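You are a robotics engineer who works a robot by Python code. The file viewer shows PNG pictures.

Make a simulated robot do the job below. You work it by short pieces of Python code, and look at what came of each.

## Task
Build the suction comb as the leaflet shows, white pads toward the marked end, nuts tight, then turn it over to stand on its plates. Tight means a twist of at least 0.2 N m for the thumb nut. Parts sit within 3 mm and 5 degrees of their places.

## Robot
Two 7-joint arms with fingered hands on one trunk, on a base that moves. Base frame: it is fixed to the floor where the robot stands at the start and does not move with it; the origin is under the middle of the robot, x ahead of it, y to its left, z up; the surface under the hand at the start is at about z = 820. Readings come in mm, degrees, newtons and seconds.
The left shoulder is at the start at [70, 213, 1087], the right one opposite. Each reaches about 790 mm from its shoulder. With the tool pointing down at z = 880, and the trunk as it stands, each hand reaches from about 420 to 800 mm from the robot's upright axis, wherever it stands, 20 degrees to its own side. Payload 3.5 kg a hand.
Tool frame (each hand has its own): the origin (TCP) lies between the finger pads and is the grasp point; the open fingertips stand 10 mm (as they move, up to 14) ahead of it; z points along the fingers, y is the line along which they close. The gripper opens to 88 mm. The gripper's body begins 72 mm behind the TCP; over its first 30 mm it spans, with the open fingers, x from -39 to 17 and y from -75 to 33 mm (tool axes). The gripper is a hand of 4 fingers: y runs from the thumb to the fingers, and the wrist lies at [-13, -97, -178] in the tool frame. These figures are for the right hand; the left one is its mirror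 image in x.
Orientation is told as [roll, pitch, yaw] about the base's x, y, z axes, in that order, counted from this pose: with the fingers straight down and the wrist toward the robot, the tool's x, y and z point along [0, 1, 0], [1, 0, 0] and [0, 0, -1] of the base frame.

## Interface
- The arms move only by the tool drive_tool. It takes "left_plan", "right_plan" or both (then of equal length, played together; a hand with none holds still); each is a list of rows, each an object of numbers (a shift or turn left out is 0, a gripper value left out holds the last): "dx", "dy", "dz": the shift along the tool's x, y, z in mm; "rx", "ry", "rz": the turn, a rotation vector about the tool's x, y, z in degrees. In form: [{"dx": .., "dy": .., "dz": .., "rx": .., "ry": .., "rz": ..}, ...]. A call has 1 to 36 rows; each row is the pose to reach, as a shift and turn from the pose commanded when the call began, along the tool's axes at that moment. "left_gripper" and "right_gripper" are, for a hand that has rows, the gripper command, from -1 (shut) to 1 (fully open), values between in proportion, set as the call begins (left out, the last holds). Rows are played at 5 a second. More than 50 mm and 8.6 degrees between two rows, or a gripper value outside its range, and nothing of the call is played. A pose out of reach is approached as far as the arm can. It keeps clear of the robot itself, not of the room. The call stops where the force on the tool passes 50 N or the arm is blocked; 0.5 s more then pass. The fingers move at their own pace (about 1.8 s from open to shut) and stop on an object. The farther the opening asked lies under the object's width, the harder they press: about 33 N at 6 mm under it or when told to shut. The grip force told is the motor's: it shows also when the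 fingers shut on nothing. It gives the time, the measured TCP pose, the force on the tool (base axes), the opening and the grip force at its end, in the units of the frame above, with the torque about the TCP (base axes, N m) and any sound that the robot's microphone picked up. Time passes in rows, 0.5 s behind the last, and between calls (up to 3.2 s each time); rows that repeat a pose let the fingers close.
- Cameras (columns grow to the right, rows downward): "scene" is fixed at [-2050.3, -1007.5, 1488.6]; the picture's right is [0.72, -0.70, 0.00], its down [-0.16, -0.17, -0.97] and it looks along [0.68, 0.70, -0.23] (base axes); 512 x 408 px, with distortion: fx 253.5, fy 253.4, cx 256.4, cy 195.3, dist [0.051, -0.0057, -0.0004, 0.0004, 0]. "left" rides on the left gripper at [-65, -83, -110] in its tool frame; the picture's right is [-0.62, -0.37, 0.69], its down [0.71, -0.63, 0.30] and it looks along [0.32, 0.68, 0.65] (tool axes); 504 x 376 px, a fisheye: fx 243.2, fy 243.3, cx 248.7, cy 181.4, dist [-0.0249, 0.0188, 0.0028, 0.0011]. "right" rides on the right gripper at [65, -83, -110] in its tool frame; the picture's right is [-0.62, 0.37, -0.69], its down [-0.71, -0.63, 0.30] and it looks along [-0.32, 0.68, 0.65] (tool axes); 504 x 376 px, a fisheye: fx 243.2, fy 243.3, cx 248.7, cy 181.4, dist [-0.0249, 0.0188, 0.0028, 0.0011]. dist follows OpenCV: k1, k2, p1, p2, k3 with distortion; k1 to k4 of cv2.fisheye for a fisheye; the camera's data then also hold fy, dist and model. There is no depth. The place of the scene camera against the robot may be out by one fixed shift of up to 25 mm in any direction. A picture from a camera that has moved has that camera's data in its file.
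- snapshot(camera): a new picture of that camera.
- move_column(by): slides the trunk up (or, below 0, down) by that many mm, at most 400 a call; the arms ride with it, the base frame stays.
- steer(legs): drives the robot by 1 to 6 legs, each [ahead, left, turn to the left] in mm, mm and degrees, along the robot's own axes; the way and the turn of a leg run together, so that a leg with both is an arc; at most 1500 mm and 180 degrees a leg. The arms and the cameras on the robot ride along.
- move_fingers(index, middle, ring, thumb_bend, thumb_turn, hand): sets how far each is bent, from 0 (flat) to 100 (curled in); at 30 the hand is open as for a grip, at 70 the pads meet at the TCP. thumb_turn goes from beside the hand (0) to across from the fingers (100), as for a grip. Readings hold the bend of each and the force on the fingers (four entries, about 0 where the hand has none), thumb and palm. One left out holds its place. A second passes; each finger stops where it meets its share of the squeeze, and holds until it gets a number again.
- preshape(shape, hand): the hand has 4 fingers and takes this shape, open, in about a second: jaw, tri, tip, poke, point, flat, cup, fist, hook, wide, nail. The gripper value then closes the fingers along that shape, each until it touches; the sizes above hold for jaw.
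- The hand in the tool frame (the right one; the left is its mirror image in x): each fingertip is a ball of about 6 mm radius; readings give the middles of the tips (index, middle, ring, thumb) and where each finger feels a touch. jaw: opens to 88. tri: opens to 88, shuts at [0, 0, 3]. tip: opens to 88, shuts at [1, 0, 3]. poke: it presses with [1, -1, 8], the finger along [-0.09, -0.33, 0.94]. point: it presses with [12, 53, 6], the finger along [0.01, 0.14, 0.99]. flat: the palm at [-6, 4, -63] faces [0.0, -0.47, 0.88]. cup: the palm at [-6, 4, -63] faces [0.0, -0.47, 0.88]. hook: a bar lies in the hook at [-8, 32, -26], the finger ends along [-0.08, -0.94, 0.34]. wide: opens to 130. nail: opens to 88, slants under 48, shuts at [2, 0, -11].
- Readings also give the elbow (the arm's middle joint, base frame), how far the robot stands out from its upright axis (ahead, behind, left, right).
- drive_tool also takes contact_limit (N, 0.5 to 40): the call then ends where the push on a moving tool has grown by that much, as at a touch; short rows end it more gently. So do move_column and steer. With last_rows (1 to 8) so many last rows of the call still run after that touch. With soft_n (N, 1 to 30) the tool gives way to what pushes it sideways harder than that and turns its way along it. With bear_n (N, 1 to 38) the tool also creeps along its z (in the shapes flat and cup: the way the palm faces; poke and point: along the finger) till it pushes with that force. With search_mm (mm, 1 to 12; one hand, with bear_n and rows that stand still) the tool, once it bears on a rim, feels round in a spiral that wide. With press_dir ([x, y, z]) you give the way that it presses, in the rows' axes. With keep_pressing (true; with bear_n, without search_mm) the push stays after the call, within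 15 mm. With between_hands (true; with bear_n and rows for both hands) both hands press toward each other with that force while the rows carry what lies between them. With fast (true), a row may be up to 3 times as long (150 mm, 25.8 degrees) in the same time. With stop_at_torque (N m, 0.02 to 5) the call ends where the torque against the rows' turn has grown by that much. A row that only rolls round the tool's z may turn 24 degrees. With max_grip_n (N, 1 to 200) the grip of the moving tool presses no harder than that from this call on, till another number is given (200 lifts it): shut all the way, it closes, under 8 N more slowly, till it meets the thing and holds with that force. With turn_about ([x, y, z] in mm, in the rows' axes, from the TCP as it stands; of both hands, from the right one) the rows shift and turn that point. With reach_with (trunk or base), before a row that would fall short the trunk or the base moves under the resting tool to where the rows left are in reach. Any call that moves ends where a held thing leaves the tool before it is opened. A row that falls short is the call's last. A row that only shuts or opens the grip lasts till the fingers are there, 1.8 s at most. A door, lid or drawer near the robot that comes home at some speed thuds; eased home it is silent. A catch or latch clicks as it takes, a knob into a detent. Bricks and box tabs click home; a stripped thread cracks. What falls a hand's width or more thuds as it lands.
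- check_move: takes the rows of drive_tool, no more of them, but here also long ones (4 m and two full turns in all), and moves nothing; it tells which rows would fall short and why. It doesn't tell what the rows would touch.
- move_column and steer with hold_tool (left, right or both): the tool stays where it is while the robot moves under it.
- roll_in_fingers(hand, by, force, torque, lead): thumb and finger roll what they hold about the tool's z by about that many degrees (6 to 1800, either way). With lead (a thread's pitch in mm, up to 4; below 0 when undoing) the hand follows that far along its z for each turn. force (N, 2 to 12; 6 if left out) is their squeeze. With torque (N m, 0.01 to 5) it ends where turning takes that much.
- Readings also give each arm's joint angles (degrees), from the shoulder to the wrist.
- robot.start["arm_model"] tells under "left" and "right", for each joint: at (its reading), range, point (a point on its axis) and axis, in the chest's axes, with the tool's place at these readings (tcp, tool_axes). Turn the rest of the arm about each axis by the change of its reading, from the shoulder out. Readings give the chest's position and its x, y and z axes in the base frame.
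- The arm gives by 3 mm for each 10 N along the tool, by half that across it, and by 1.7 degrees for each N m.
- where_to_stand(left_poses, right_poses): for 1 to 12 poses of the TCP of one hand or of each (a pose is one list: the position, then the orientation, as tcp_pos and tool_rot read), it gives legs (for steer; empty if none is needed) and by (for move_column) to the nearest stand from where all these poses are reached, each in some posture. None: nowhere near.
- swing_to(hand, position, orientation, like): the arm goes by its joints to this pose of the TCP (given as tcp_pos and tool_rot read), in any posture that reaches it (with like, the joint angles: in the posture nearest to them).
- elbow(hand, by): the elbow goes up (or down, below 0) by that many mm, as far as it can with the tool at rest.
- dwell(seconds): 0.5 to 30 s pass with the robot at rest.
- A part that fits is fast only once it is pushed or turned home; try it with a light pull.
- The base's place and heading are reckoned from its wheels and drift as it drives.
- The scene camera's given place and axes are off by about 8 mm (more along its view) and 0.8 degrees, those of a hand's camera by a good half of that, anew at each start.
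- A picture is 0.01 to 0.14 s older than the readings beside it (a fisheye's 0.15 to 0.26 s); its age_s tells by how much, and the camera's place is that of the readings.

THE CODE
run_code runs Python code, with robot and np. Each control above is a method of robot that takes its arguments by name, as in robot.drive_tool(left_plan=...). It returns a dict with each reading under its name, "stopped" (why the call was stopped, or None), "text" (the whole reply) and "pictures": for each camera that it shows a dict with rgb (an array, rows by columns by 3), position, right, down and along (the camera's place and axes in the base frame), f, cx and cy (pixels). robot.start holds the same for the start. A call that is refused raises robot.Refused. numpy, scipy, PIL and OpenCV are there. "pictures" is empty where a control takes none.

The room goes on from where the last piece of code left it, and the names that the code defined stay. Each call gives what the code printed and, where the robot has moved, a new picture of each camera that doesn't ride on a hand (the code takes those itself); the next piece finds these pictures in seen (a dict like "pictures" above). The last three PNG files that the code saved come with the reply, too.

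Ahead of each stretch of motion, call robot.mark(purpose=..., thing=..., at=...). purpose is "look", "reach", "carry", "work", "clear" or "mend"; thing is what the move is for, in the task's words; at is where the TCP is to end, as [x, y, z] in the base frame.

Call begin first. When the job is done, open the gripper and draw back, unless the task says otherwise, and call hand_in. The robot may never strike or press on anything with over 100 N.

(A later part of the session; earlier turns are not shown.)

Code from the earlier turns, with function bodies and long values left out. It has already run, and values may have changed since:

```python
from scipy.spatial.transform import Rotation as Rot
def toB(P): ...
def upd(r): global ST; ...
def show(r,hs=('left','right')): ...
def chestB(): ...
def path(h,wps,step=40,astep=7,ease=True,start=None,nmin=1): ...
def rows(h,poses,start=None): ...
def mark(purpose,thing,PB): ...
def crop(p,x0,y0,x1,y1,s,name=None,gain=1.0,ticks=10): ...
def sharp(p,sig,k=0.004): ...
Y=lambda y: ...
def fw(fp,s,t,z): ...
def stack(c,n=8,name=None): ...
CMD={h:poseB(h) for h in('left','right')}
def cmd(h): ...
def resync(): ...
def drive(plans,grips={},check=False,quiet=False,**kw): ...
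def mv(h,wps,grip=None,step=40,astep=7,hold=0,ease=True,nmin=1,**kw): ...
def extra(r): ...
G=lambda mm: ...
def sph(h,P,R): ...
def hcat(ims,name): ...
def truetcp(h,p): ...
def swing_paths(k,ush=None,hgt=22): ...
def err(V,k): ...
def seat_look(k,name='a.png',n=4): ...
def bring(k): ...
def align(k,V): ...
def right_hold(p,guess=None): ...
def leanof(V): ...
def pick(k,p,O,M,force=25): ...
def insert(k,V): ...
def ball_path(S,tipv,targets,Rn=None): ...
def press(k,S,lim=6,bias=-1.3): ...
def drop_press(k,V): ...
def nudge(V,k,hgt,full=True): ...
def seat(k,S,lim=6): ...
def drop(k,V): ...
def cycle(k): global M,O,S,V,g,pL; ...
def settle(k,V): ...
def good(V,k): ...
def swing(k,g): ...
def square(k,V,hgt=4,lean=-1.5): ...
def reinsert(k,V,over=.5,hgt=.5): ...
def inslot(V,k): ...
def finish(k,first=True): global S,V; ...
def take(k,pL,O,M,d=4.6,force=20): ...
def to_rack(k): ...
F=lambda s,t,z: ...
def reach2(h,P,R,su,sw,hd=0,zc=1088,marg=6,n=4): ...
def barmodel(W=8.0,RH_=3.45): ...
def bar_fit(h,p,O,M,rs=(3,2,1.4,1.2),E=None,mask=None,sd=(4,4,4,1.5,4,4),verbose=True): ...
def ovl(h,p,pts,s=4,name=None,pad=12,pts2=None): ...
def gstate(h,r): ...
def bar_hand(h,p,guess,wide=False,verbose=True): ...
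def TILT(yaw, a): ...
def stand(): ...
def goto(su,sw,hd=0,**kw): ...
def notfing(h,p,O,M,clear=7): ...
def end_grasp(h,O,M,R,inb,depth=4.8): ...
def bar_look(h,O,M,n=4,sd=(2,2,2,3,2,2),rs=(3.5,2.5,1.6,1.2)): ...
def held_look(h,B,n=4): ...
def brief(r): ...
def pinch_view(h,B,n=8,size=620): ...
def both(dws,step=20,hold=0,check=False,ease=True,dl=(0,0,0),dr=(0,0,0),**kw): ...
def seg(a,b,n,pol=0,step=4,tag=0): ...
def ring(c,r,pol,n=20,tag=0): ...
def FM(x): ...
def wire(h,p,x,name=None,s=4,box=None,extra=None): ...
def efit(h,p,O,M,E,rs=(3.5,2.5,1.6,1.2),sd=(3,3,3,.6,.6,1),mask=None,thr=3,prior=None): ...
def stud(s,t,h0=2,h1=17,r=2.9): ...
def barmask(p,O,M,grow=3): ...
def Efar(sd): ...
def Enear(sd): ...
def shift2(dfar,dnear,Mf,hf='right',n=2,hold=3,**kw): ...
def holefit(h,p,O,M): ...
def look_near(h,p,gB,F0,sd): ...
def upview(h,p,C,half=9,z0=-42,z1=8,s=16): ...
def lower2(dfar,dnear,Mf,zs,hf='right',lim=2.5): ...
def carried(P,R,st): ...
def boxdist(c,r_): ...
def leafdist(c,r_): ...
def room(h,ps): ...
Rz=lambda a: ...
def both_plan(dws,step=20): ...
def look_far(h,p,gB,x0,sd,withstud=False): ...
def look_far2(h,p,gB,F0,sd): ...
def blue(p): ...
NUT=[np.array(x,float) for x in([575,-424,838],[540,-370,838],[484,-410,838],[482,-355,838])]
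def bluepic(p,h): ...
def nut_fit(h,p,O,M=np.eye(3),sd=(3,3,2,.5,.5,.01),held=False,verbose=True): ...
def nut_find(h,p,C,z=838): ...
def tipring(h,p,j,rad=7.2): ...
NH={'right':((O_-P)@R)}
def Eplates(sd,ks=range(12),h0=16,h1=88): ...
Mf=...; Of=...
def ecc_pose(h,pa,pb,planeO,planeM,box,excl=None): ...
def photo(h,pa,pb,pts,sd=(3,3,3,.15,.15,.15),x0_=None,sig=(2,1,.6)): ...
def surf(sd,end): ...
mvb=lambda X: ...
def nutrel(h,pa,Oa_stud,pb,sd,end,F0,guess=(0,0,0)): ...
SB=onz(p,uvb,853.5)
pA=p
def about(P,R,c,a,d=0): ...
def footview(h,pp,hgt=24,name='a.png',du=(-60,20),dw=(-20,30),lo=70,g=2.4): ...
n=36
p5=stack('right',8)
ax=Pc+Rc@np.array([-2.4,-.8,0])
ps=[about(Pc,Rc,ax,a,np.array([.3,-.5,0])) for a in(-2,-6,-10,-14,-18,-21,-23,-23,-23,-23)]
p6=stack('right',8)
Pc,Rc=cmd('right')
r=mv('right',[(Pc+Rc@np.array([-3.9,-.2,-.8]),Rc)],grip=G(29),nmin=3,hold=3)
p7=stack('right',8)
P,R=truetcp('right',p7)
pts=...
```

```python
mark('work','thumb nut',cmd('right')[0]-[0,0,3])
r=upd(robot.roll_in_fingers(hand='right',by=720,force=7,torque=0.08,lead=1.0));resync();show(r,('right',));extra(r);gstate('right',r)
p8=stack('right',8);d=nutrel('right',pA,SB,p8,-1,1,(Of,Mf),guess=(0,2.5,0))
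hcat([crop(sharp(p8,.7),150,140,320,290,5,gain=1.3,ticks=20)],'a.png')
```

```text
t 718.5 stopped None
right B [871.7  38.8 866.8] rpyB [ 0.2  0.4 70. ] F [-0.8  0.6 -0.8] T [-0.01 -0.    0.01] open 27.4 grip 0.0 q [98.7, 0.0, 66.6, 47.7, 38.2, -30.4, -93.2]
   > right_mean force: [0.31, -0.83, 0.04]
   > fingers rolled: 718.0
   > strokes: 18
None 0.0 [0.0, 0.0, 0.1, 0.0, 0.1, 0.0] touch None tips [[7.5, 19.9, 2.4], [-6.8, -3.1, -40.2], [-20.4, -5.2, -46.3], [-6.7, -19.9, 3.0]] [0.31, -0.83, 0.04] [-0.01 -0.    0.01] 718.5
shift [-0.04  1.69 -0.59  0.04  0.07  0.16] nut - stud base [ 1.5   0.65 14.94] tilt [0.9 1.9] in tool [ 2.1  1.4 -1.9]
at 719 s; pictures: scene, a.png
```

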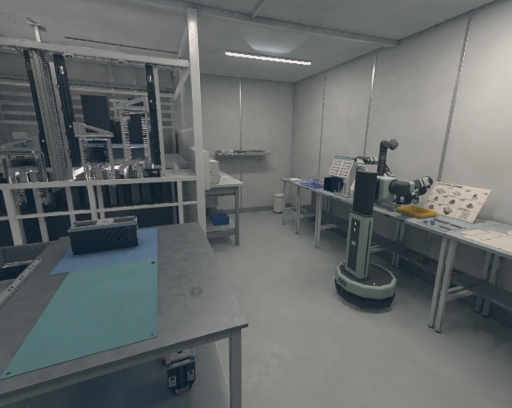

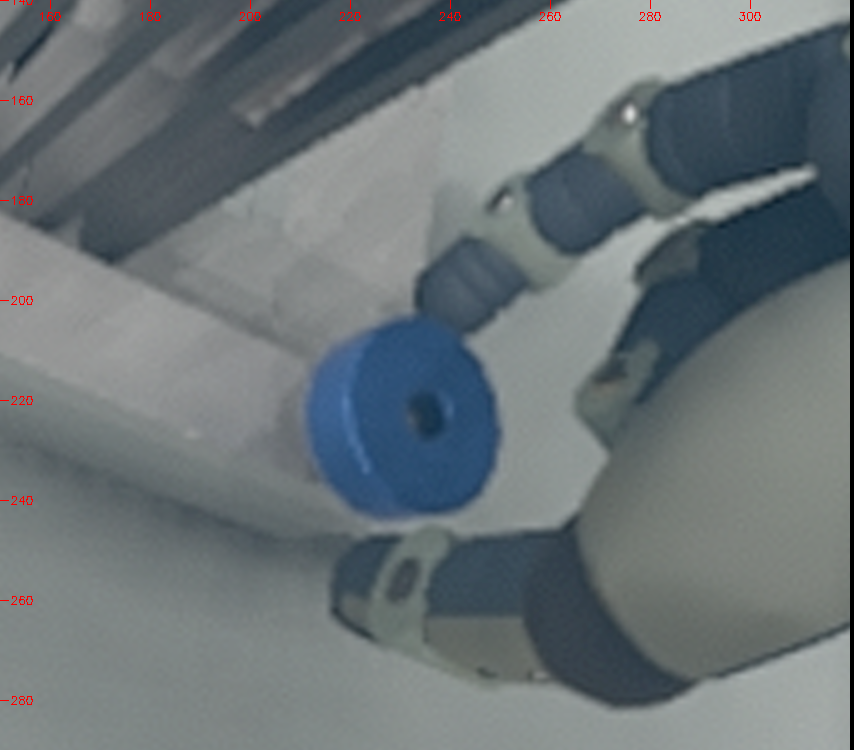

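```python
r=upd(robot.roll_in_fingers(hand='right',by=1150,force=7,torque=0.08,lead=1.0));resync();show(r,('right',));extra(r);gstate('right',r)
NH['right']=np.array([1,1,-2]);p8=stack('right',8);d=nutrel('right',pA,SB,p8,-1,1,(Of,Mf),guess=(0,2.5,0))
hcat([crop(sharp(p8,.7),150,140,320,290,5,gain=1.3,ticks=20)],'a.png')
```

```text
t 745.2 stopped the twist at the wrist rose to the torque asked for
right B [872.7  38.3 865.6] rpyB [ 0.2  0.4 70. ] F [ 0.5 -0.2  0.6] T [ 0.02 -0.02 -0.02] open 27.5 grip 0.1 q [98.5, -0.1, 66.5, 47.5, 38.0, -30.4, -93.3]
   > right_mean force: [-0.29, -1.85, -0.05]
   > fingers rolled: 482.0
   > strokes: 12
the twist at the wrist rose to the torque asked for 0.1 [0.1, 0.1, 0.1, 0.0, 0.1, 0.0] touch None tips [[-1.2, 21.6, 3.3], [-7.0, -1.6, -42.8], [-20.6, -5.6, -48.3], [0.3, -20.6, 3.2]] [-0.29, -1.85, -0.05] [ 0.02 -0.02 -0.02] 745.2
shift [1.5  3.29 0.12 0.09 0.09 0.13] nut - stud base [ 1.62  0.53 13.43] tilt [0.7 0.6] in tool [ 2.2  1.1 -2. ]
at 745 s; pictures: scene, a.png
```

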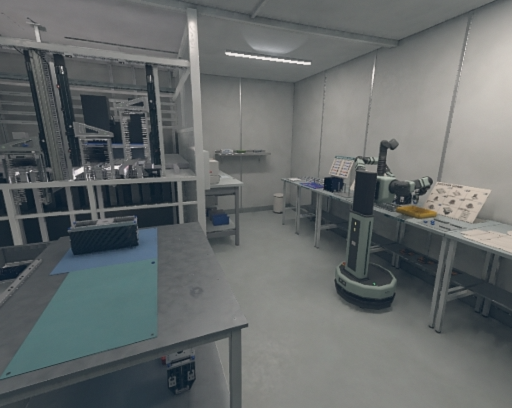

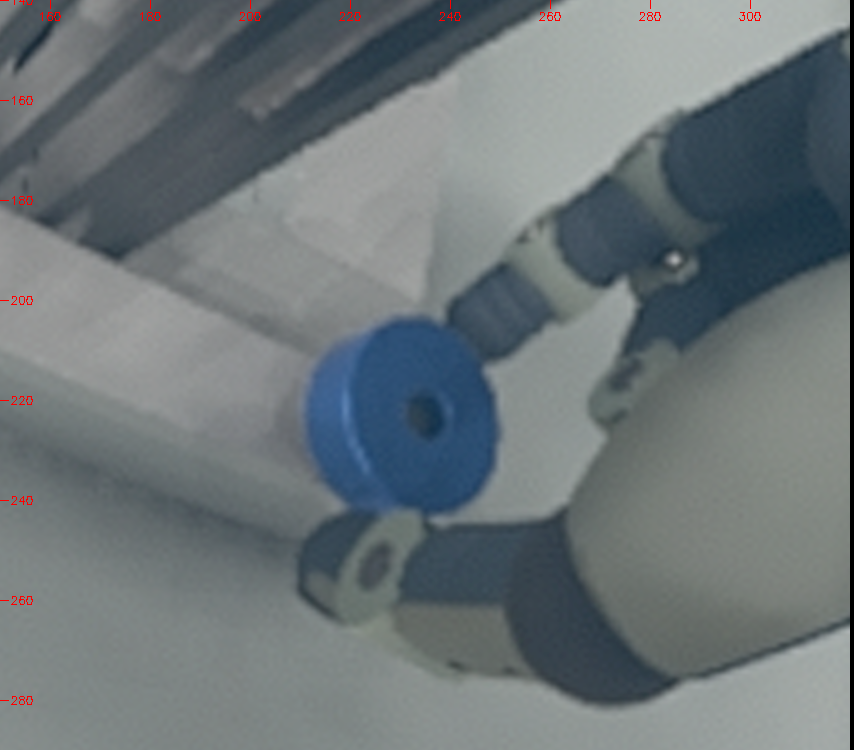

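```python
Pc,Rc=cmd('right');ax=Pc+Rc@np.array([2.2,0,0]);Rn=Rot.from_euler('z',11,degrees=True).as_matrix()@Rc
r=mv('right',[(ax,Rn)],grip=G(30),astep=5,hold=3);gstate('right',r)
p8=stack('right',6);P,R=truetcp('right',p8);O_,M_,pts=nut_fit('right',p8,P+R@np.array([0,1,-2]),sd=(3,3,.3,.5,.5,.01));print(((O_-P)@R).round(1))
```

```text
t 747.0 stopped None
right B [871.7  40.2 865.7] rpyB [ 0.3  0.3 80.6] F [ 0.6 -0.7  0.7] T [ 0.03 -0.01 -0.01] open 27.8 grip 0.1 q [98.2, -4.4, 60.1, 38.6, 34.3, -44.1, -100.1]
None 0.1 [0.1, 0.0, 0.0, 0.0, 0.1, 0.0] touch None tips [[-0.2, 21.1, 3.8], [-7.6, -2.8, -40.6], [-22.0, -5.9, -46.7], [0.3, -20.6, 3.2]] [0.03, -0.06, -0.18] [ 0.03 -0.01 -0.01] 747.0
nut [870.4  39.8 867.2] tilt [-0.2 -0.2] {0: (24, 0.15), 1: (27, 0.09), 2: (10, -0.26)}
[-0.3  0.6 -1.8]
at 747 s; pictures: scene
```

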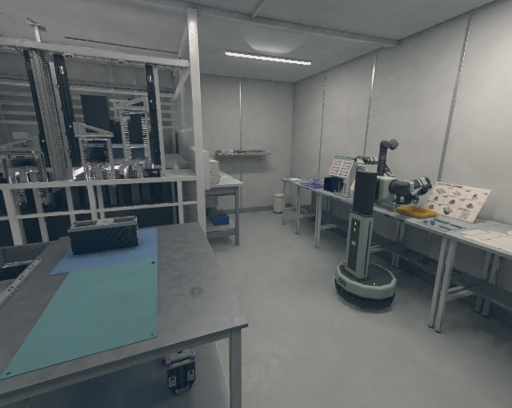

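```python
Pc,Rc=cmd('right')
r=drive({'right':[(Pc,Rc)]*4},{'right':G(8)},max_grip_n=22);gstate('right',r)
ps=[about(Pc,Rc,Pc,-a) for a in np.arange(1.5,25,1.5)]
r=drive({'right':ps},stop_at_torque=0.3);gstate('right',r)
```

```text
t 749.1 stopped None
right B [871.2  40.1 865.3] rpyB [ 0.3  0.3 80.8] F [-1.5 -0.8  0.8] T [0.01 0.05 0.11] open 20.6 grip 21.8 q [98.2, -4.5, 60.0, 38.7, 34.2, -44.2, -100.2]
   > right_mean force: [-0.58, -0.81, 0.22]
   > right_touch: [[-0.5, 13.4, 3.3], -, -, [0.3, -13.2, 1.9]]
None 21.8 [19.9, 0.0, 0.0, 0.0, 20.7, 0.0] touch [[-0.5, 13.4, 3.3], None, None, [0.3, -13.2, 1.9]] tips [[0.4, 15.0, 2.6], [-7.6, -2.1, -48.9], [-21.0, -3.8, -55.4], [-0.7, -16.4, 1.7]] [-0.58, -0.81, 0.22] [0.01 0.05 0.11] 749.1
t 752.7 stopped None
right B [866.8  41.6 865.2] rpyB [ 0.5  0.4 57.6] F [-8.6  2.  -0.6] T [ 0.02 -0.    0.13] open 18.7 grip 22.2 q [99.0, 3.6, 70.0, 58.1, 39.7, -16.1, -80.9]
   > right_touch: [[0.5, 12.1, 2.1], -, -, [1.7, -10.6, 2.4]]
None 22.2 [19.6, 0.1, 0.0, 0.0, 20.3, 0.0] touch [[0.5, 12.1, 2.1], None, None, [1.7, -10.6, 2.4]] tips [[1.6, 13.3, 1.5], [-6.4, -2.5, -50.5], [-21.0, -3.8, -55.4], [2.5, -14.0, 2.4]] None [ 0.02 -0.    0.13] 752.7
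at 753 s; pictures: scene
```

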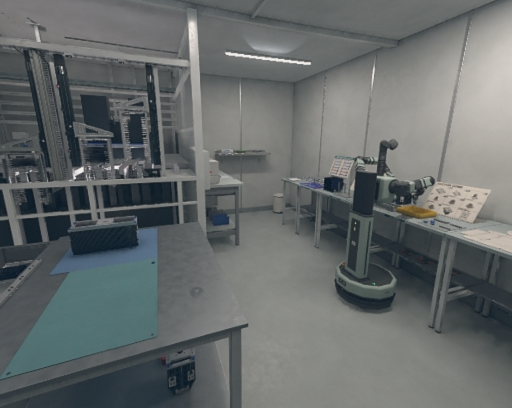

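```python
p9=stack('right',8);P,R=truetcp('right',p9)
hcat([crop(sharp(p9,.7),130,120,340,300,5,gain=1.3,ticks=20)],'a.png')
O_,M_,pts=nut_fit('right',p9,nut_find('right',p9,P,P[2]+2),sd=(3,3,.3,.5,.5,.01));print(((O_-P)@R).round(1),P)
```

```text
nut [871.   39.2 866.2] tilt [3.  0.6] {0: (24, -0.14), 1: (14, 0.1), 2: (1, 0.25)}
[-5.4  1.5 -2. ] [865.64974618  40.84022106 864.23478136]
at 753 s; pictures: a.png
```

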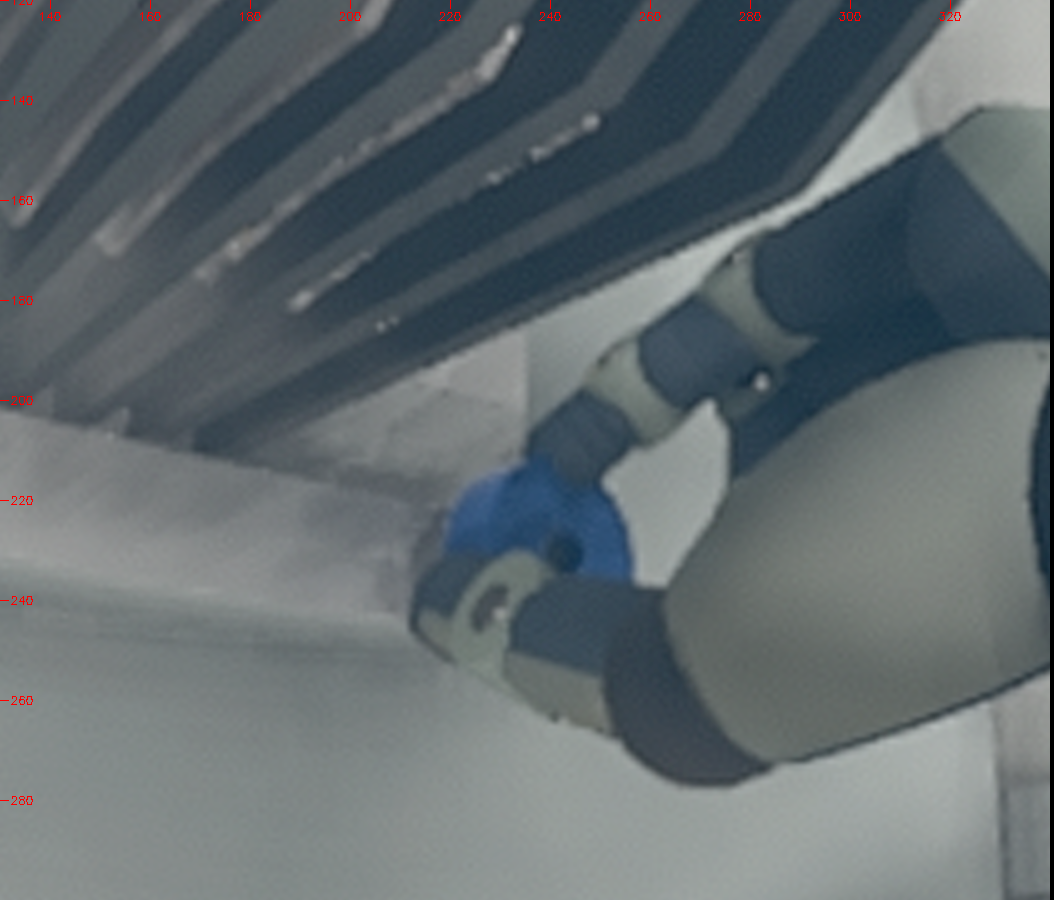

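```python
mark('mend','thumb nut',Pc)
Pk=Pc.copy();Rk=Rc.copy();Rcur=ps[-1][1];CMD['right']=(Pk,Rcur)
ps=[(Pk,Rcur)]*2+[about(Pk,Rcur,Pk,a) for a in(3,8,13,17,19,19,19,19)]
r=drive({'right':ps},{'right':G(30)});gstate('right',r)
p8=stack('right',6);P,R=truetcp('right',p8);O_,M_,pts=nut_fit('right',p8,P+R@np.array([0,1,-2]),sd=(3,3,.3,.5,.5,.01));print(((O_-P)@R).round(1))
d=nutrel('right',pA,SB,p8,-1,1,(Of,Mf),guess=(0,2.5,0))
```

```text
t 756.6 stopped None
right B [870.5  40.4 865.2] rpyB [ 0.3  0.4 75.9] F [-1.1 -0.2 -1.1] T [-0.01 -0.04  0.03] open 29.5 grip 0.1 q [99.1, -2.0, 62.0, 44.3, 34.4, -37.9, -95.5]
   > right_mean force: [-0.16, -0.1, 0.56]
None 0.1 [0.1, 0.0, 0.0, 0.0, 0.1, 0.1] touch None tips [[1.1, 21.6, 3.2], [-6.5, -3.3, -40.6], [-21.0, -6.2, -47.4], [-0.4, -22.4, 3.0]] [-0.16, -0.1, 0.56] [-0.01 -0.04  0.03] 756.6
nut [869.4  36.3 866.5] tilt [ 0.1 -0.1] {0: (24, 0.03), 1: (28, 0.19), 2: (12, -0.28)}
[-0.2  0.  -1.8]
shift [ 0.61  1.32 -0.66 -0.04  0.09  0.  ] nut - stud base [ 1.2   0.33 14.03] tilt [0.4 3.4] in tool [-0.3  0.1 -2. ]
at 757 s; pictures: scene
```

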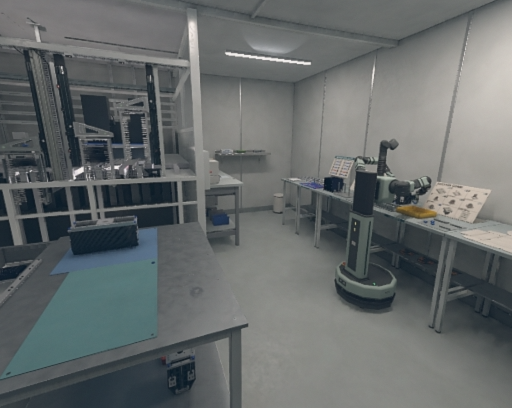

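```python
Pc,Rc=cmd('right');Pc=Pc+Rc@np.array([-.7,-.7,0]);mark('work','thumb nut',Pc)
r=drive({'right':[(Pc,Rc)]*3},{'right':G(8)},max_grip_n=30);gstate('right',r);t0=toB(r['right_torque'])[2]
Pc,Rc=cmd('right')
ps=[about(Pc,Rc,Pc,-a) for a in np.arange(1.5,14,1.5)]
r=drive({'right':ps},stop_at_torque=float(np.clip(0.27-t0,.1,.3)));gstate('right',r)
p9=stack('right',4);P,R=truetcp('right',p9);O_,M_,pts=nut_fit('right',p9,nut_find('right',p9,P,P[2]+2),sd=(3,3,.3,.5,.5,.01),held=True);print(((O_-P)@R).round(1),P)
```

```text
t 758.2 stopped None
right B [870.1  39.6 865.7] rpyB [ 0.3  0.4 76.1] F [-2.4  2.6  0.5] T [ 0.04 -0.01  0.06] open 16.5 grip 29.8 q [98.9, -1.9, 61.8, 44.2, 34.2, -38.1, -95.6]
   > right_mean force: [-0.86, 2.57, 0.04]
   > right_touch: [[-0.1, 13.2, 3.2], -, -, [-0.5, -13.0, 2.1]]
None 29.8 [29.4, 0.0, 0.0, 0.1, 27.4, 0.0] touch [[-0.1, 13.2, 3.2], None, None, [-0.5, -13.0, 2.1]] tips [[1.2, 14.8, 3.1], [-7.4, -3.2, -46.7], [-21.8, -6.3, -52.1], [-1.3, -14.6, 1.7]] [-0.86, 2.57, 0.04] [ 0.04 -0.01  0.06] 758.2
t 761.1 stopped None
right B [870.2  39.7 865.9] rpyB [ 0.1  0.3 63.1] F [-0.4  3.   0.1] T [0.05 0.   0.24] open 16.4 grip 30.3 q [99.6, 2.6, 67.0, 55.0, 37.0, -22.4, -85.1]
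   > right_touch: [[0.4, 12.8, 2.9], -, -, [-0.3, -11.9, 2.3]]
None 30.3 [32.4, 0.0, 0.0, 0.0, 30.2, 0.0] touch [[0.4, 12.8, 2.9], None, None, [-0.3, -11.9, 2.3]] tips [[2.6, 15.5, 3.5], [-6.7, -1.4, -48.3], [-20.6, -3.7, -55.2], [-1.3, -14.6, 1.7]] None [0.05 0.   0.24] 761.1
nut [870.4  37.2 866.6] tilt [0.7 0.1] {0: (24, -0.01), 1: (10, 0.1), 2: (1, -0.99)}
[-0.7  1.8 -2. ] [868.87418147  35.94830029 864.60990771]
at 761 s; pictures: scene
```

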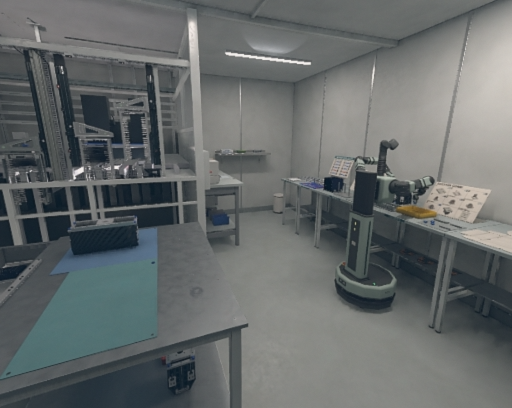

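```python
Pc,Rc=cmd('right')
ps=[about(Pc,Rc,Pc,-a) for a in np.arange(2,9,2)]
r=drive({'right':ps},stop_at_torque=0.1);gstate('right',r)
```

```text
t 762.3 stopped None
right B [869.9  39.5 865.9] rpyB [ 0.3  0.2 55.1] F [ 0.8  2.3 -0.5] T [0.04 0.01 0.33] open 16.5 grip 30.2 q [99.8, 4.0, 68.8, 59.6, 38.7, -14.5, -77.7]
   > right_touch: [[0.9, 13.4, 3.4], -, -, [0.6, -12.6, 1.9]]
None 30.2 [33.1, 0.0, 0.0, 0.1, 30.9, 0.0] touch [[0.9, 13.4, 3.4], None, None, [0.6, -12.6, 1.9]] tips [[2.6, 15.5, 3.5], [-6.7, -1.4, -48.3], [-20.6, -3.7, -55.2], [-1.3, -14.6, 1.7]] None [0.04 0.01 0.33] 762.3
at 762 s; pictures: scene
```

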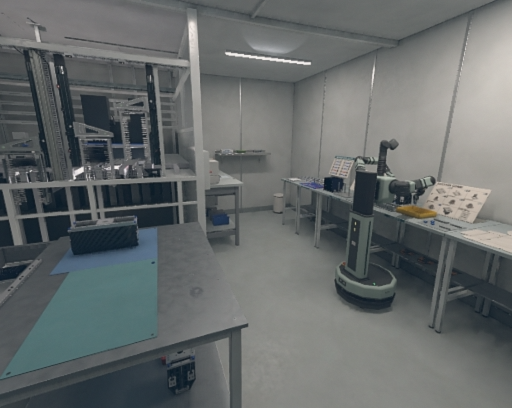

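```python
print(NUT)
XF=np.array([775.3,107.3,1.3,843.])
SF=lambda s,t,h:fw(XF[:3],s,t,XF[3]+h)
for st in[(280,-205,-5),(280,-170,-5),(290,-190,0),(280,-150,-10)]:
    print(st)
    su,sw,hd=st;ch=(su+4.5,sw,hd,1094)
    for nm,P_,ys in[('pickA',[482,-355,838],(-60,-70,-85)),('pickB',[540,-370,838],(-60,-70,-85)),('NL',SF(-90,73,22),(40,50,60,70)),('FL',SF(90,73,22),(-55,-65,-75,-90))]:
        out=[]
        for yw in ys:
            q,e=reach2('left',np.array(P_,float),Y(yw),*ch);out.append((yw,round(float(e),1),int(q[3])))
        print('  ',nm,out)
for nm,(s_,t_),ys in[('NL',(-90,73),range(0,111,10)),('FL',(90,73),range(-120,-29,10))]:
    print(nm,[(yw,int(room('left',[(F(s_,t_,863)+[2.5,0,0],Y(yw))])[0,0])) for yw in ys])
print('NR',[(yw,int(room('right',[(F(-90,-73,863)+[2.5,0,0],Y(yw))])[0,0])) for yw in range(-110,11,10)])
```

```text
[array([ 575., -424.,  838.]), array([ 540., -370.,  838.]), array([ 484., -410.,  838.]), array([ 482., -355.,  838.])]
(280, -205, -5)
   pickA [(-60, 8.0, 130), (-70, 0.0, 132), (-85, 0.0, 130)]
   pickB [(-60, 0.0, 124), (-70, 0.0, 123), (-85, 0.0, 121)]
   NL [(40, 0.0, 136), (50, 0.0, 136), (60, 0.0, 134), (70, 0.0, 131)]
   FL [(-55, 0.0, 66), (-65, 0.0, 59), (-75, 0.0, 51), (-90, 0.0, 35)]
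(280, -170, -5)
   pickA [(-60, 17.2, 122), (-70, 0.0, 122), (-85, 0.0, 123)]
   pickB [(-60, 0.0, 115), (-70, 0.0, 116), (-85, 0.0, 114)]
   NL [(40, 7.2, 137), (50, 2.5, 137), (60, 0.0, 136), (70, 0.0, 133)]
   FL [(-55, 0.0, 72), (-65, 0.0, 66), (-75, 0.0, 59), (-90, 0.0, 47)]
(290, -190, 0)
   pickA [(-60, 21.9, 125), (-70, 3.0, 124), (-85, 0.0, 125)]
   pickB [(-60, 0.0, 117), (-70, 0.0, 118), (-85, 0.0, 116)]
   NL [(40, 0.0, 137), (50, 0.0, 136), (60, 0.0, 133), (70, 0.0, 130)]
   FL [(-55, 0.0, 67), (-65, 0.0, 60), (-75, 0.0, 52), (-90, 0.0, 37)]
(280, -150, -10)
   pickA [(-60, 17.3, 120), (-70, 0.0, 121), (-85, 0.0, 122)]
   pickB [(-60, 0.0, 114), (-70, 0.0, 115), (-85, 0.0, 114)]
   NL [(40, 25.2, 137), (50, 20.0, 137), (60, 11.7, 137), (70, 1.2, 137)]
   FL [(-55, 0.0, 79), (-65, 0.0, 74), (-75, 0.0, 68), (-90, 0.0, 58)]
NL [(0, -7), (10, -2), (20, 3), (30, 8), (40, 13), (50, 13), (60, -1), (70, -19), (80, -26), (90, -26), (100, -26), (110, -26)]
FL [(-120, -1), (-110, 4), (-100, 10), (-90, 13), (-80, 11), (-70, 9), (-60, 6), (-50, 3), (-40, 0), (-30, -3)]
NR [(-110, -26), (-100, -26), (-90, -26), (-80, -26), (-70, -21), (-60, -7), (-50, 12), (-40, 14), (-30, 10), (-20, 5), (-10, 0), (0, -6), (10, -11)]
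at 762 s; pictures: none, as the robot has not moved
```

```python
tests=[('pickA',[482,-355,838],-80),('pickB',[540,-370,838],-75),('NL25',SF(-90,73,22),25),('NL50',SF(-90,73,22),50),('NL48h',SF(-90,73,60),48),('FL-68',SF(90,73,22),-68),('FL-92',SF(90,73,22),-92)]
for st in[(280,-205,-5),(270,-205,-3),(265,-190,-3),(270,-215,0),(260,-200,0),(275,-220,-3)]:
    su,sw,hd=st;ch=(su+4.5,sw,hd,1094);out=[]
    for nm,P_,yw in tests:
        q,e=reach2('left',np.array(P_,float),Y(yw),*ch);out.append((nm,round(float(e),1),int(q[3])))
    print(st,out)
print([ (j['range']) for j in robot.start['arm_model']['left']['joints']] if 'joints' in robot.start['arm_model']['left'] else robot.start['arm_model']['left'])
```

```text
(280, -205, -5) [('pickA', 0.0, 131), ('pickB', 0.0, 123), ('NL25', 0.0, 137), ('NL50', 0.0, 136), ('NL48h', 0.0, 137), ('FL-68', 0.0, 56), ('FL-92', 0.0, 32)]
(270, -205, -3) [('pickA', 0.0, 129), ('pickB', 0.0, 120), ('NL25', 0.0, 132), ('NL50', 0.0, 132), ('NL48h', 0.0, 133), ('FL-68', 0.0, 49), ('FL-92', 2.7, 11)]
(265, -190, -3) [('pickA', 0.0, 125), ('pickB', 0.0, 117), ('NL25', 0.0, 133), ('NL50', 0.0, 132), ('NL48h', 0.0, 133), ('FL-68', 0.0, 51), ('FL-92', 0.8, 11)]
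(270, -215, 0) [('pickA', 0.0, 129), ('pickB', 0.0, 120), ('NL25', 0.0, 129), ('NL50', 0.0, 129), ('NL48h', 0.0, 130), ('FL-68', 0.0, 41), ('FL-92', 13.3, 11)]
(260, -200, 0) [('pickA', 0.0, 125), ('pickB', 0.0, 116), ('NL25', 0.0, 129), ('NL50', 0.0, 128), ('NL48h', 0.0, 129), ('FL-68', 0.0, 40), ('FL-92', 15.1, 11)]
(275, -220, -3) [('pickA', 0.0, 132), ('pickB', 0.0, 124), ('NL25', 0.0, 133), ('NL50', 0.0, 132), ('NL48h', 0.0, 133), ('FL-68', 0.0, 47), ('FL-92', 4.9, 11)]
{'at': [152.22, -8.25, 60.21, 68.44, 67.51, -35.17, -12.86], 'range': [[-66.0, 170.0], [-23.0, 147.0], [-147.0, 147.0], [2.0, 144.0], [-84.0, 84.0], [-115.0, 115.0], [-172.0, 172.0]], 'point': [[67.6, 147.0, 0.1], [67.6, 214.5, 0.0], [108.3, 201.9, 77.6], [214.2, 147.6, 248.9], [338.7, -35.8, 277.5], [406.7, -26.5, 254.9], [440.0, -26.6, 211.1]], 'axis': [[0.0, -1.0, 0.0014], [-0.8858, 0.0007, 0.4641], [-0.4593, 0.1422, -0.8768], [0.8018, 0.4912, -0.3403], [0.2867, 0.1834, 0.9403], [0.1777, -0.9747, 0.136], [-0.6043, 0.001, 0.7967]], 'slides': [False, False, False, False, False, False, False], 'tcp': [504.2, -39.3, 77.4], 'tool_axes': [[-0.0003, 1.0, -0.0015], [1.0, 0.0003, 0.0032], [0.0032, -0.0015, -1.0]]}
at 762 s; pictures: none, as the robot has not moved
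```

```python
Pc,Rc=cmd('right');W_=np.array([495,-470,945.]);mark('clear','thumb nut',W_)
ps=[(Pc,Rc),about(Pc,Rc,Pc,3,np.array([0,0,1.])),about(Pc,Rc,Pc,8,np.array([0,-1,8.]))]
wps=[(Pc+[-1,-6,24],Y(68)),(Pc+[-10,-35,42],Y(68)),(np.array([815,-40,920.]),Y(66)),(np.array([690,-170,945.]),Y(50)),(W_,Y(18))]
ps+=path('right',wps,42,7,start=ps[-1]);print(room('right',ps))
if drive({'right':ps},check=True): r=drive({'right':ps+[ps[-1]]*2},{'right':G(36)},max_grip_n=6)
p=stack('right',6,'nuts_rest');hcat([crop(p,0,0,503,375,2,ticks=0)],'a.png')
```

```text
[[  8   9  13  20  27  28  51  79 107 135 164 200 238 277 317 357 398 439 480 509 522]
 [ 40  37  35  36  29  41  43  61  87 113 139 159 177 196 215 233 252 271 290 303 309]]
every row is in reach
t 768.9 stopped None
right B [ 492.6 -468.8  944.1] rpyB [-0.  -0.1 18.2] F [-0.1 -1.3  0.1] T [-0.    0.03 -0.03] open 36.0 grip 0.1 q [95.6, 132.0, 111.4, 132.3, 73.9, -23.9, -98.4]
at 769 s; pictures: scene, a.png
```

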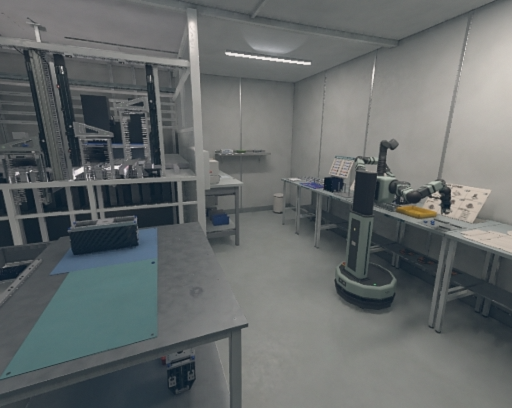

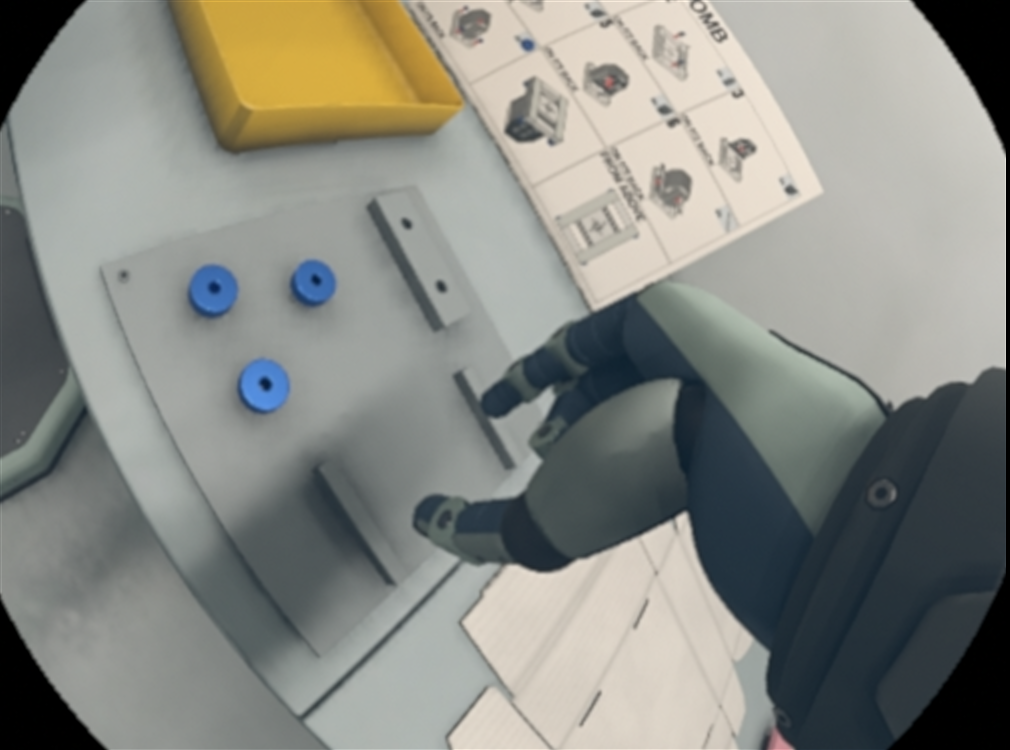

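```python
mark('reach','thumb nut',np.array([799,37,1035.]))
r=goto(276,-195,-5)
show(r)
p=stack('left',8,'combE');hcat([crop(sharp(p,.45),0,0,503,375,2,ticks=0,gain=1.2)],'a.png')
```

```text
leg [  23.5 -170.2   -5.2] -> [ 278.6 -190.7] -5.4 None [ 278.2 -193.6 1096.1] 771.0
t 771.0 stopped None
left B [ 799.2   38.3 1035.6] rpyB [  0.1   0.  -75.5] F [-0.1 -0.1 -0.8] T [-0.02  0.02  0.  ] open 32.5 grip 0.0 q [149.9, 47.0, 28.1, 89.5, 32.6, -55.0, -100.4]
right B [ 466.5 -655.8  945.3] rpyB [ 0.1 -0.1 12.8] F [ 0.8 -0.1 -0.4] T [-0.03  0.01 -0.02] open 36.0 grip 0.1 q [95.6, 132.0, 111.4, 132.2, 73.8, -23.9, -98.4]
at 771 s; pictures: scene, a.png
```

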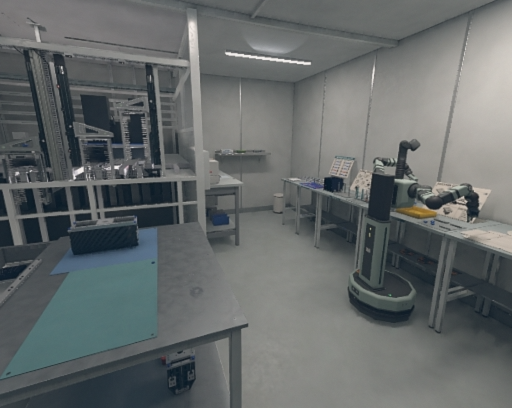

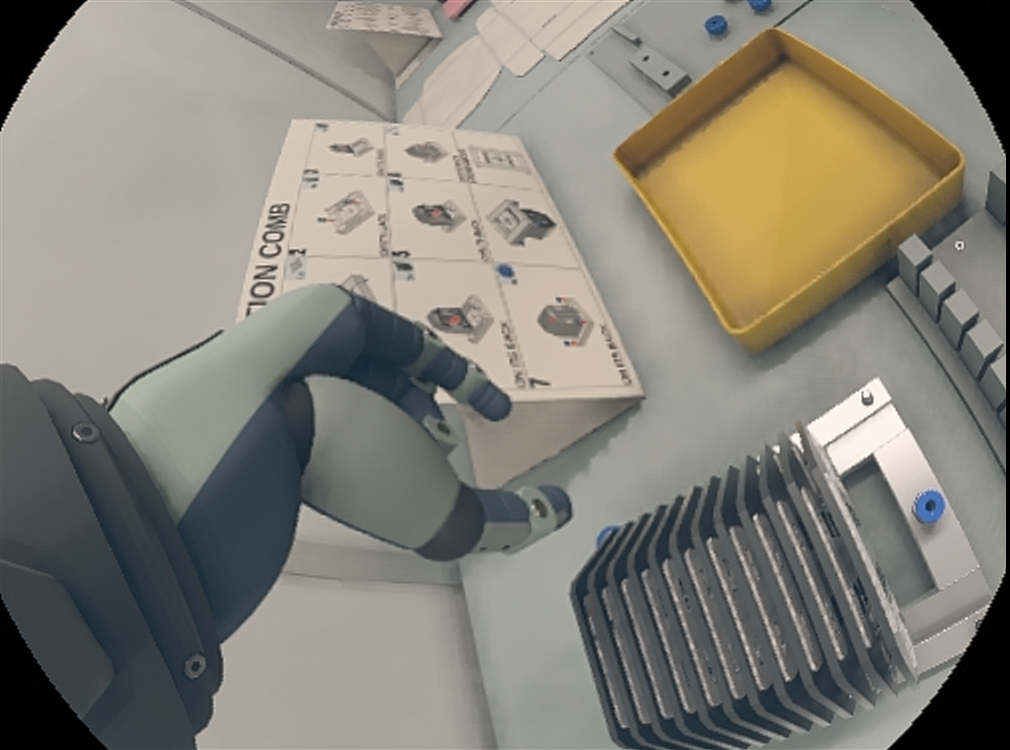

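```python
YL=-80;C=np.array([482,-355,838.]);Rg=Y(YL);mark('reach','thumb nut',C)
wps=[(np.array([740,-40,1025.]),Y(-76)),(np.array([560,-270,935.]),Rg),(C+[6,12,52],Rg),(C+[0,0,32],Rg)]
ps=path('left',wps,42,7,start=CMD['left']);print(room('left',ps))
if drive({'left':ps},check=True): r=drive({'left':ps+[ps[-1]]*3},{'left':G(37)},max_grip_n=6)
p=stack('left',8,'nut2_hover');On=nut_find('left',p,C);On,Mn,pts=nut_fit('left',p,On,sd=(3,3,1,.5,.5,.01));ovl('left',p,pts,8,'b.png',30)
print(nut_fit('left',p,On,sd=(3,3,10,.5,.5,.01))[0],truetcp('left',p)[0],r['left_fingertips'])
```

```text
[[ 59  77 100 119 134 158 176 203 230 258 284 310 336 348 350]
 [126 134 150 164 178 193 207 222 236 250 265 278 292 295 293]]
left hand would fall short: row 13, 14, 15 (row 13: the arm would meet the robot's body; short by 5.0 mm and 0.0 degrees; the last pose is in reach with the trunk moved by 100.0 mm; with reach_with the robot looks for a place from which the rows are in reach)
left fingertips at the last pose, as now bent (base frame): [[307.0, -534.0, 867.0], [319.0, -510.0, 910.0], [334.0, -510.0, 917.0], [317.0, -490.0, 867.0]]
nut [ 485.6 -350.9  838. ] tilt [0.1 0. ] {0: (9, -0.42), 1: (11, -0.39), 2: (19, 0.26)}
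nut [ 486.1 -349.8  838.8] tilt [0.1 0.1] {0: (9, -0.39), 1: (11, -0.4), 2: (18, 0.19)}
[ 486.07876786 -349.75832055  838.75596236] [ 799.03939216   39.52206599 1034.68988262] [[0.4, 21.7, 2.9], [6.5, -2.6, -39.4], [20.9, -5.6, -47.3], [0.1, -22.5, 3.6]]
at 771 s; pictures: scene, b.png
```

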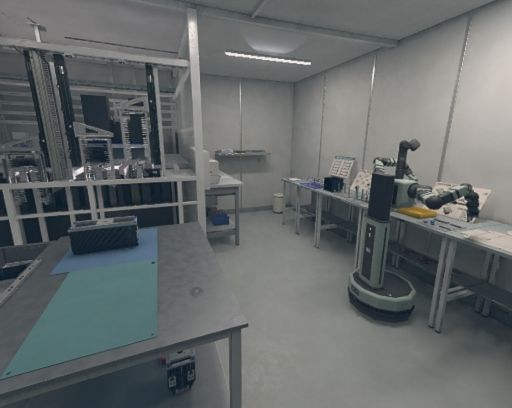

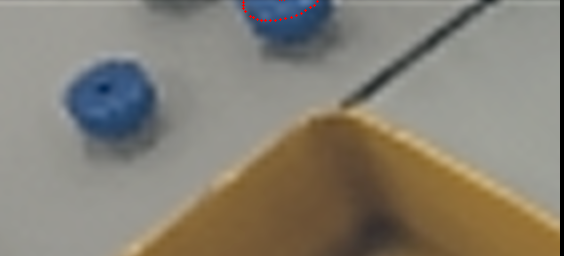

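```python
def chk(h,wps,step=42,start=None):
    ps=path(h,wps,step,7,start=start or CMD[h]);t=robot.check_move(**{h+'_plan':rows(h,ps,CMD[h])})['text'];return t.split('\n')[0][:200]
for C in(np.array([482,-355,838.]),np.array([540,-370,838.])):
    for yw in(-60,-70,-90,-100,-115,-130):
        Rg=Y(yw);wps=[(np.array([740,-40,1025.]),Y(-76)),(np.array([570,-270,935.]),Rg),(C+[6,12,52],Rg),(C+[0,0,0],Rg)]
        print(C,yw,chk('left',wps))
```

```text
[ 482. -355.  838.] -60 left hand would fall short: row 13, 14, 15, 16 (row 13: the arm would meet the robot's body; short by 26.0 mm and 0.0 degrees; the last pose is in reach with the trunk moved by 100.0 mm; with reach_wi
[ 482. -355.  838.] -70 left hand would fall short: row 13, 14, 15, 16 (row 13: the arm would meet the robot's body; short by 13.0 mm and 0.0 degrees; the last pose is in reach with the trunk moved by 50.0 mm; with reach_wit
[ 482. -355.  838.] -90 left hand would fall short: row 15, 16 (row 15: the arm would meet the robot's body; short by 13.0 mm and 0.0 degrees; the last pose is in reach with the trunk moved by 50.0 mm; with reach_with the ro
[ 482. -355.  838.] -100 every row is in reach
[ 482. -355.  838.] -115 every row is in reach
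[ 482. -355.  838.] -130 every row is in reach
[ 540. -370.  838.] -60 every row is in reach
[ 540. -370.  838.] -70 every row is in reach
[ 540. -370.  838.] -90 every row is in reach
[ 540. -370.  838.] -100 every row is in reach
[ 540. -370.  838.] -115 every row is in reach
[ 540. -370.  838.] -130 every row is in reach
at 771 s; pictures: scene
```

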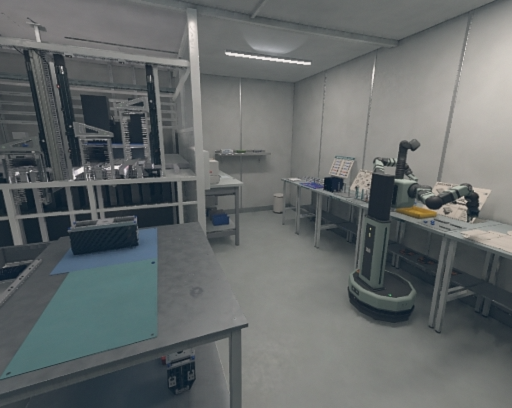

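```python
C=np.array([540,-370,838.]);Rg=Y(-62);S2=SF(-90,73,18.3);print(S2)
w1=[(np.array([740,-40,1025.]),Y(-74)),(np.array([590,-280,935.]),Rg),(C+[6,12,52],Rg),(C+[0,0,0],Rg)]
for yw in(25,35,48):
    w2=[(C+[5,20,75],Y(-58)),(np.array([590,-120,935.]),Y(-20)),(np.array([625,130,925.]),Y(35)),(S2+[-15,0,42],Y(48)),(S2+[0,0,5],Y(yw))]
    rws=rows('left',w1+w2,CMD['left']);print(yw,robot.check_move(left_plan=rws)['text'][:400])
print(room('left',path('left',w2,40,7,start=w1[-1])))
```

```text
[683.66698981 178.23935046 861.3       ]
25 left hand would fall short: row 6, 7, 8, 9 (row 6: joint 4 at its end (1 is at the shoulder); short by 142.0 mm and 23.0 degrees; another posture of the arm reaches the last pose; with reach_with the robot looks for a place from which the rows are in reach)
left fingertips at the last pose, as now bent (base frame): [[723.0, -94.0, 863.0], [697.0, -88.0, 906.0], [694.0, -74.0, 913.0], [678.0, -96.
35 left hand would fall short: row 6, 7, 8, 9 (row 6: joint 4 at its end (1 is at the shoulder); short by 142.0 mm and 23.0 degrees; another posture of the arm reaches the last pose; with reach_with the robot looks for a place from which the rows are in reach)
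left fingertips at the last pose, as now bent (base frame): [[722.0, -90.0, 863.0], [696.0, -89.0, 906.0], [690.0, -76.0, 913.0], [678.0, -100
48 left hand would fall short: row 6, 7, 8, 9 (row 6: joint 4 at its end (1 is at the shoulder); short by 142.0 mm and 23.0 degrees; another posture of the arm reaches the last pose; with reach_with the robot looks for a place from which the rows are in reach)
left fingertips at the last pose, as now bent (base frame): [[720.0, -85.0, 863.0], [695.0, -90.0, 906.0], [686.0, -78.0, 913.0], [680.0, -105
[[340 350 339 315 284 252 226 191 155 128 103  81  63  53  49  47  45  30  24  18  12]
 [230 246 251 245 240 235 230 225 221 217 214 216 222 233 248 265 281 272 248 229 221]]
at 771 s; pictures: scene
```

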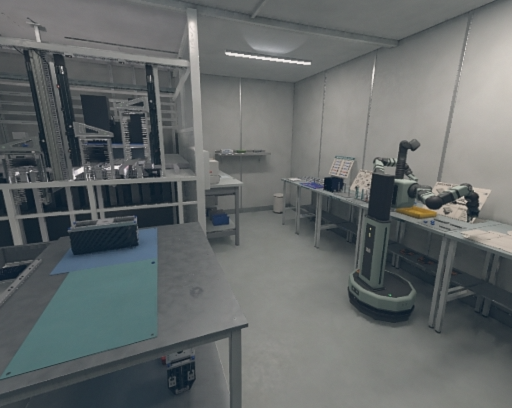

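```python
def wdist(h,ps):
    c,M=chestB();sg=1 if h=='left' else -1;sh=c+M@np.array([67.6,214.5*sg,0])
    return np.array([np.linalg.norm(P+R@np.array([13*sg,-97,-178])-sh) for P,R in ps]).round().astype(int)
def posts(h,ps):
    out=[]
    for P,R in ps:
        c,r_=sph(h,P,R);d=np.c_[np.maximum(np.maximum(612-c[:,0],c[:,0]-660),0),np.maximum(315-c[:,1],0),np.maximum(c[:,2]-945,0)];out.append((np.linalg.norm(d,axis=1)-r_).min())
    return np.array(out).round().astype(int)
w2=[(C+[8,20,75],Y(-62)),(np.array([645,-150,935.]),Y(-62)),(np.array([660,40,935.]),Y(-55)),(np.array([668,185,930.]),Y(-15)),(np.array([675,205,915.]),Y(30)),(S2+[-2,4,32],Y(45)),(S2+[0,0,5],Y(45))]
ps=path('left',w2,40,7,start=w1[-1]);print(wdist('left',ps));print(room('left',ps)[0]);print(posts('left',ps))
print(wdist('left',[(S2+[0,0,z],Y(y)) for z in(30,2) for y in(25,35,48)]))
rws=rows('left',w1+w2+[(S2+[0,0,1],Y(25))],CMD['left']);print(robot.check_move(left_plan=rws)['text'][:300])
```

```text
[325 314 297 278 264 255 253 256 250 248 252 262 275 275 278 282 287 293 295 288 281 276 272 269 268 264 263 265 268]
[338 345 327 295 262 229 196 163 133 102  72  45  20   6  -2  -5  -8   0   9  13  18  24  29  35  39  29  21  16  13]
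[556 552 531 496 461 428 395 363 329 295 262 230 202 184 165 148 127 106  92  90  88  87  80  74  68  72  80  85  87]
[264 262 265 268 266 270]
left hand would fall short: row 10, 11, 12 (row 10: joint 3, 5 at its end (1 is at the shoulder); short by 33.0 mm and 16.0 degrees; another posture of the arm reaches the last pose; with reach_with the robot looks for a place from which the rows are in reach)
left fingertips at the last pose, as no
at 771 s; pictures: scene
```

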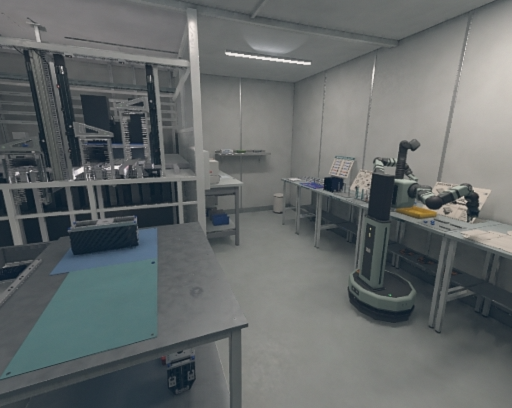

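```python
C=np.array([540,-370,838.]);Rg=Y(-75);S3=SF(90,73,18.3);print(S3)
w1=[(np.array([740,-40,1025.]),Rg),(np.array([590,-280,935.]),Rg),(C+[6,12,52],Rg),(C+[0,0,0],Rg)]
w2=[(C+[5,10,60],Rg),(np.array([680,-130,1010.]),Rg),(np.array([790,30,1022.]),Rg),(np.array([865,140,1015.]),Rg),(np.array([874,188,960.]),Rg),(S3+[2,3,32],Rg),(S3+[0,0,5],Rg)]
ps=path('left',w2,40,7,start=w1[-1]);print(wdist('left',ps));print(room('left',ps)[0]);print(posts('left',ps))
rws=rows('left',w1+w2+[(S3+[0,0,1],Y(-92)),(S3+[0,0,1],Y(-62))],CMD['left']);print(robot.check_move(left_plan=rws)['text'][:300])
```

```text
[863.62065949 182.3230705  861.3       ]
[332 324 308 296 289 287 291 300 313 331 352 376 402 430 460 490 521 547 559 564 559 556 556]
[325 336 311 286 261 237 213 189 173 146 125  99  73  53  27  22  25  31  35  34  28  18  12]
[549 550 521 494 468 444 422 401 383 361 339 320 295 273 253 236 223 209 180 152 126 112 108]
every row is in reach
left fingertips at the last pose, as now bent (base frame): [[871.0, -181.0, 859.0], [875.0, -156.0, 902.0], [889.0, -151.0, 909.0], [866.0, -136.0, 859.0]]
at 771 s; pictures: scene
```

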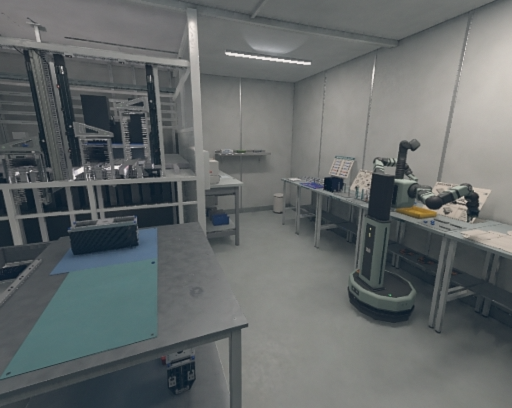

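```python
YL=-75;mark('reach','thumb nut',C)
wps=[(np.array([740,-40,1025.]),Rg),(np.array([590,-280,935.]),Rg),(C+[6,12,52],Rg),(C+[0,0,30],Rg)]
ps=path('left',wps,42,7,start=CMD['left'])
r=drive({'left':ps+[ps[-1]]*3},{'left':G(37)},max_grip_n=6)
p=stack('left',8,'nut2_hover');On=nut_find('left',p,C);On,Mn,pts=nut_fit('left',p,On,sd=(3,3,1,.5,.5,.01));ovl('left',p,pts,8,'b.png',30)
print(nut_fit('left',p,On,sd=(3,3,10,.5,.5,.01))[0],truetcp('left',p)[0],r['left_fingertips'])
```

```text
t 774.7 stopped None
left B [ 539.  -369.8  870.3] rpyB [  0.   0. -75.] F [-0.6 -0.2 -0.5] T [-0.01  0.02 -0.04] open 36.8 grip 0.1 q [129.7, -11.3, 62.9, 123.2, 23.5, 17.3, -28.1]
   > right_mean force: [-0.04, 0.06, 0.34]
nut [ 543.5 -370.6  837.6] tilt [0.1 0.1] {0: (24, -0.15), 1: (25, 0.05), 2: (18, -0.04)}
nut [ 543.7 -370.7  837.4] tilt [0.  0.1] {0: (24, -0.15), 1: (25, 0.05), 2: (18, -0.05)}
[ 543.67748172 -370.74083045  837.38854144] [ 540.85084857 -370.29710016  869.74886083] [[0.0, 25.5, 2.8], [6.5, -2.6, -39.4], [20.9, -5.6, -47.3], [0.6, -25.0, 2.7]]
at 775 s; pictures: scene, b.png
```

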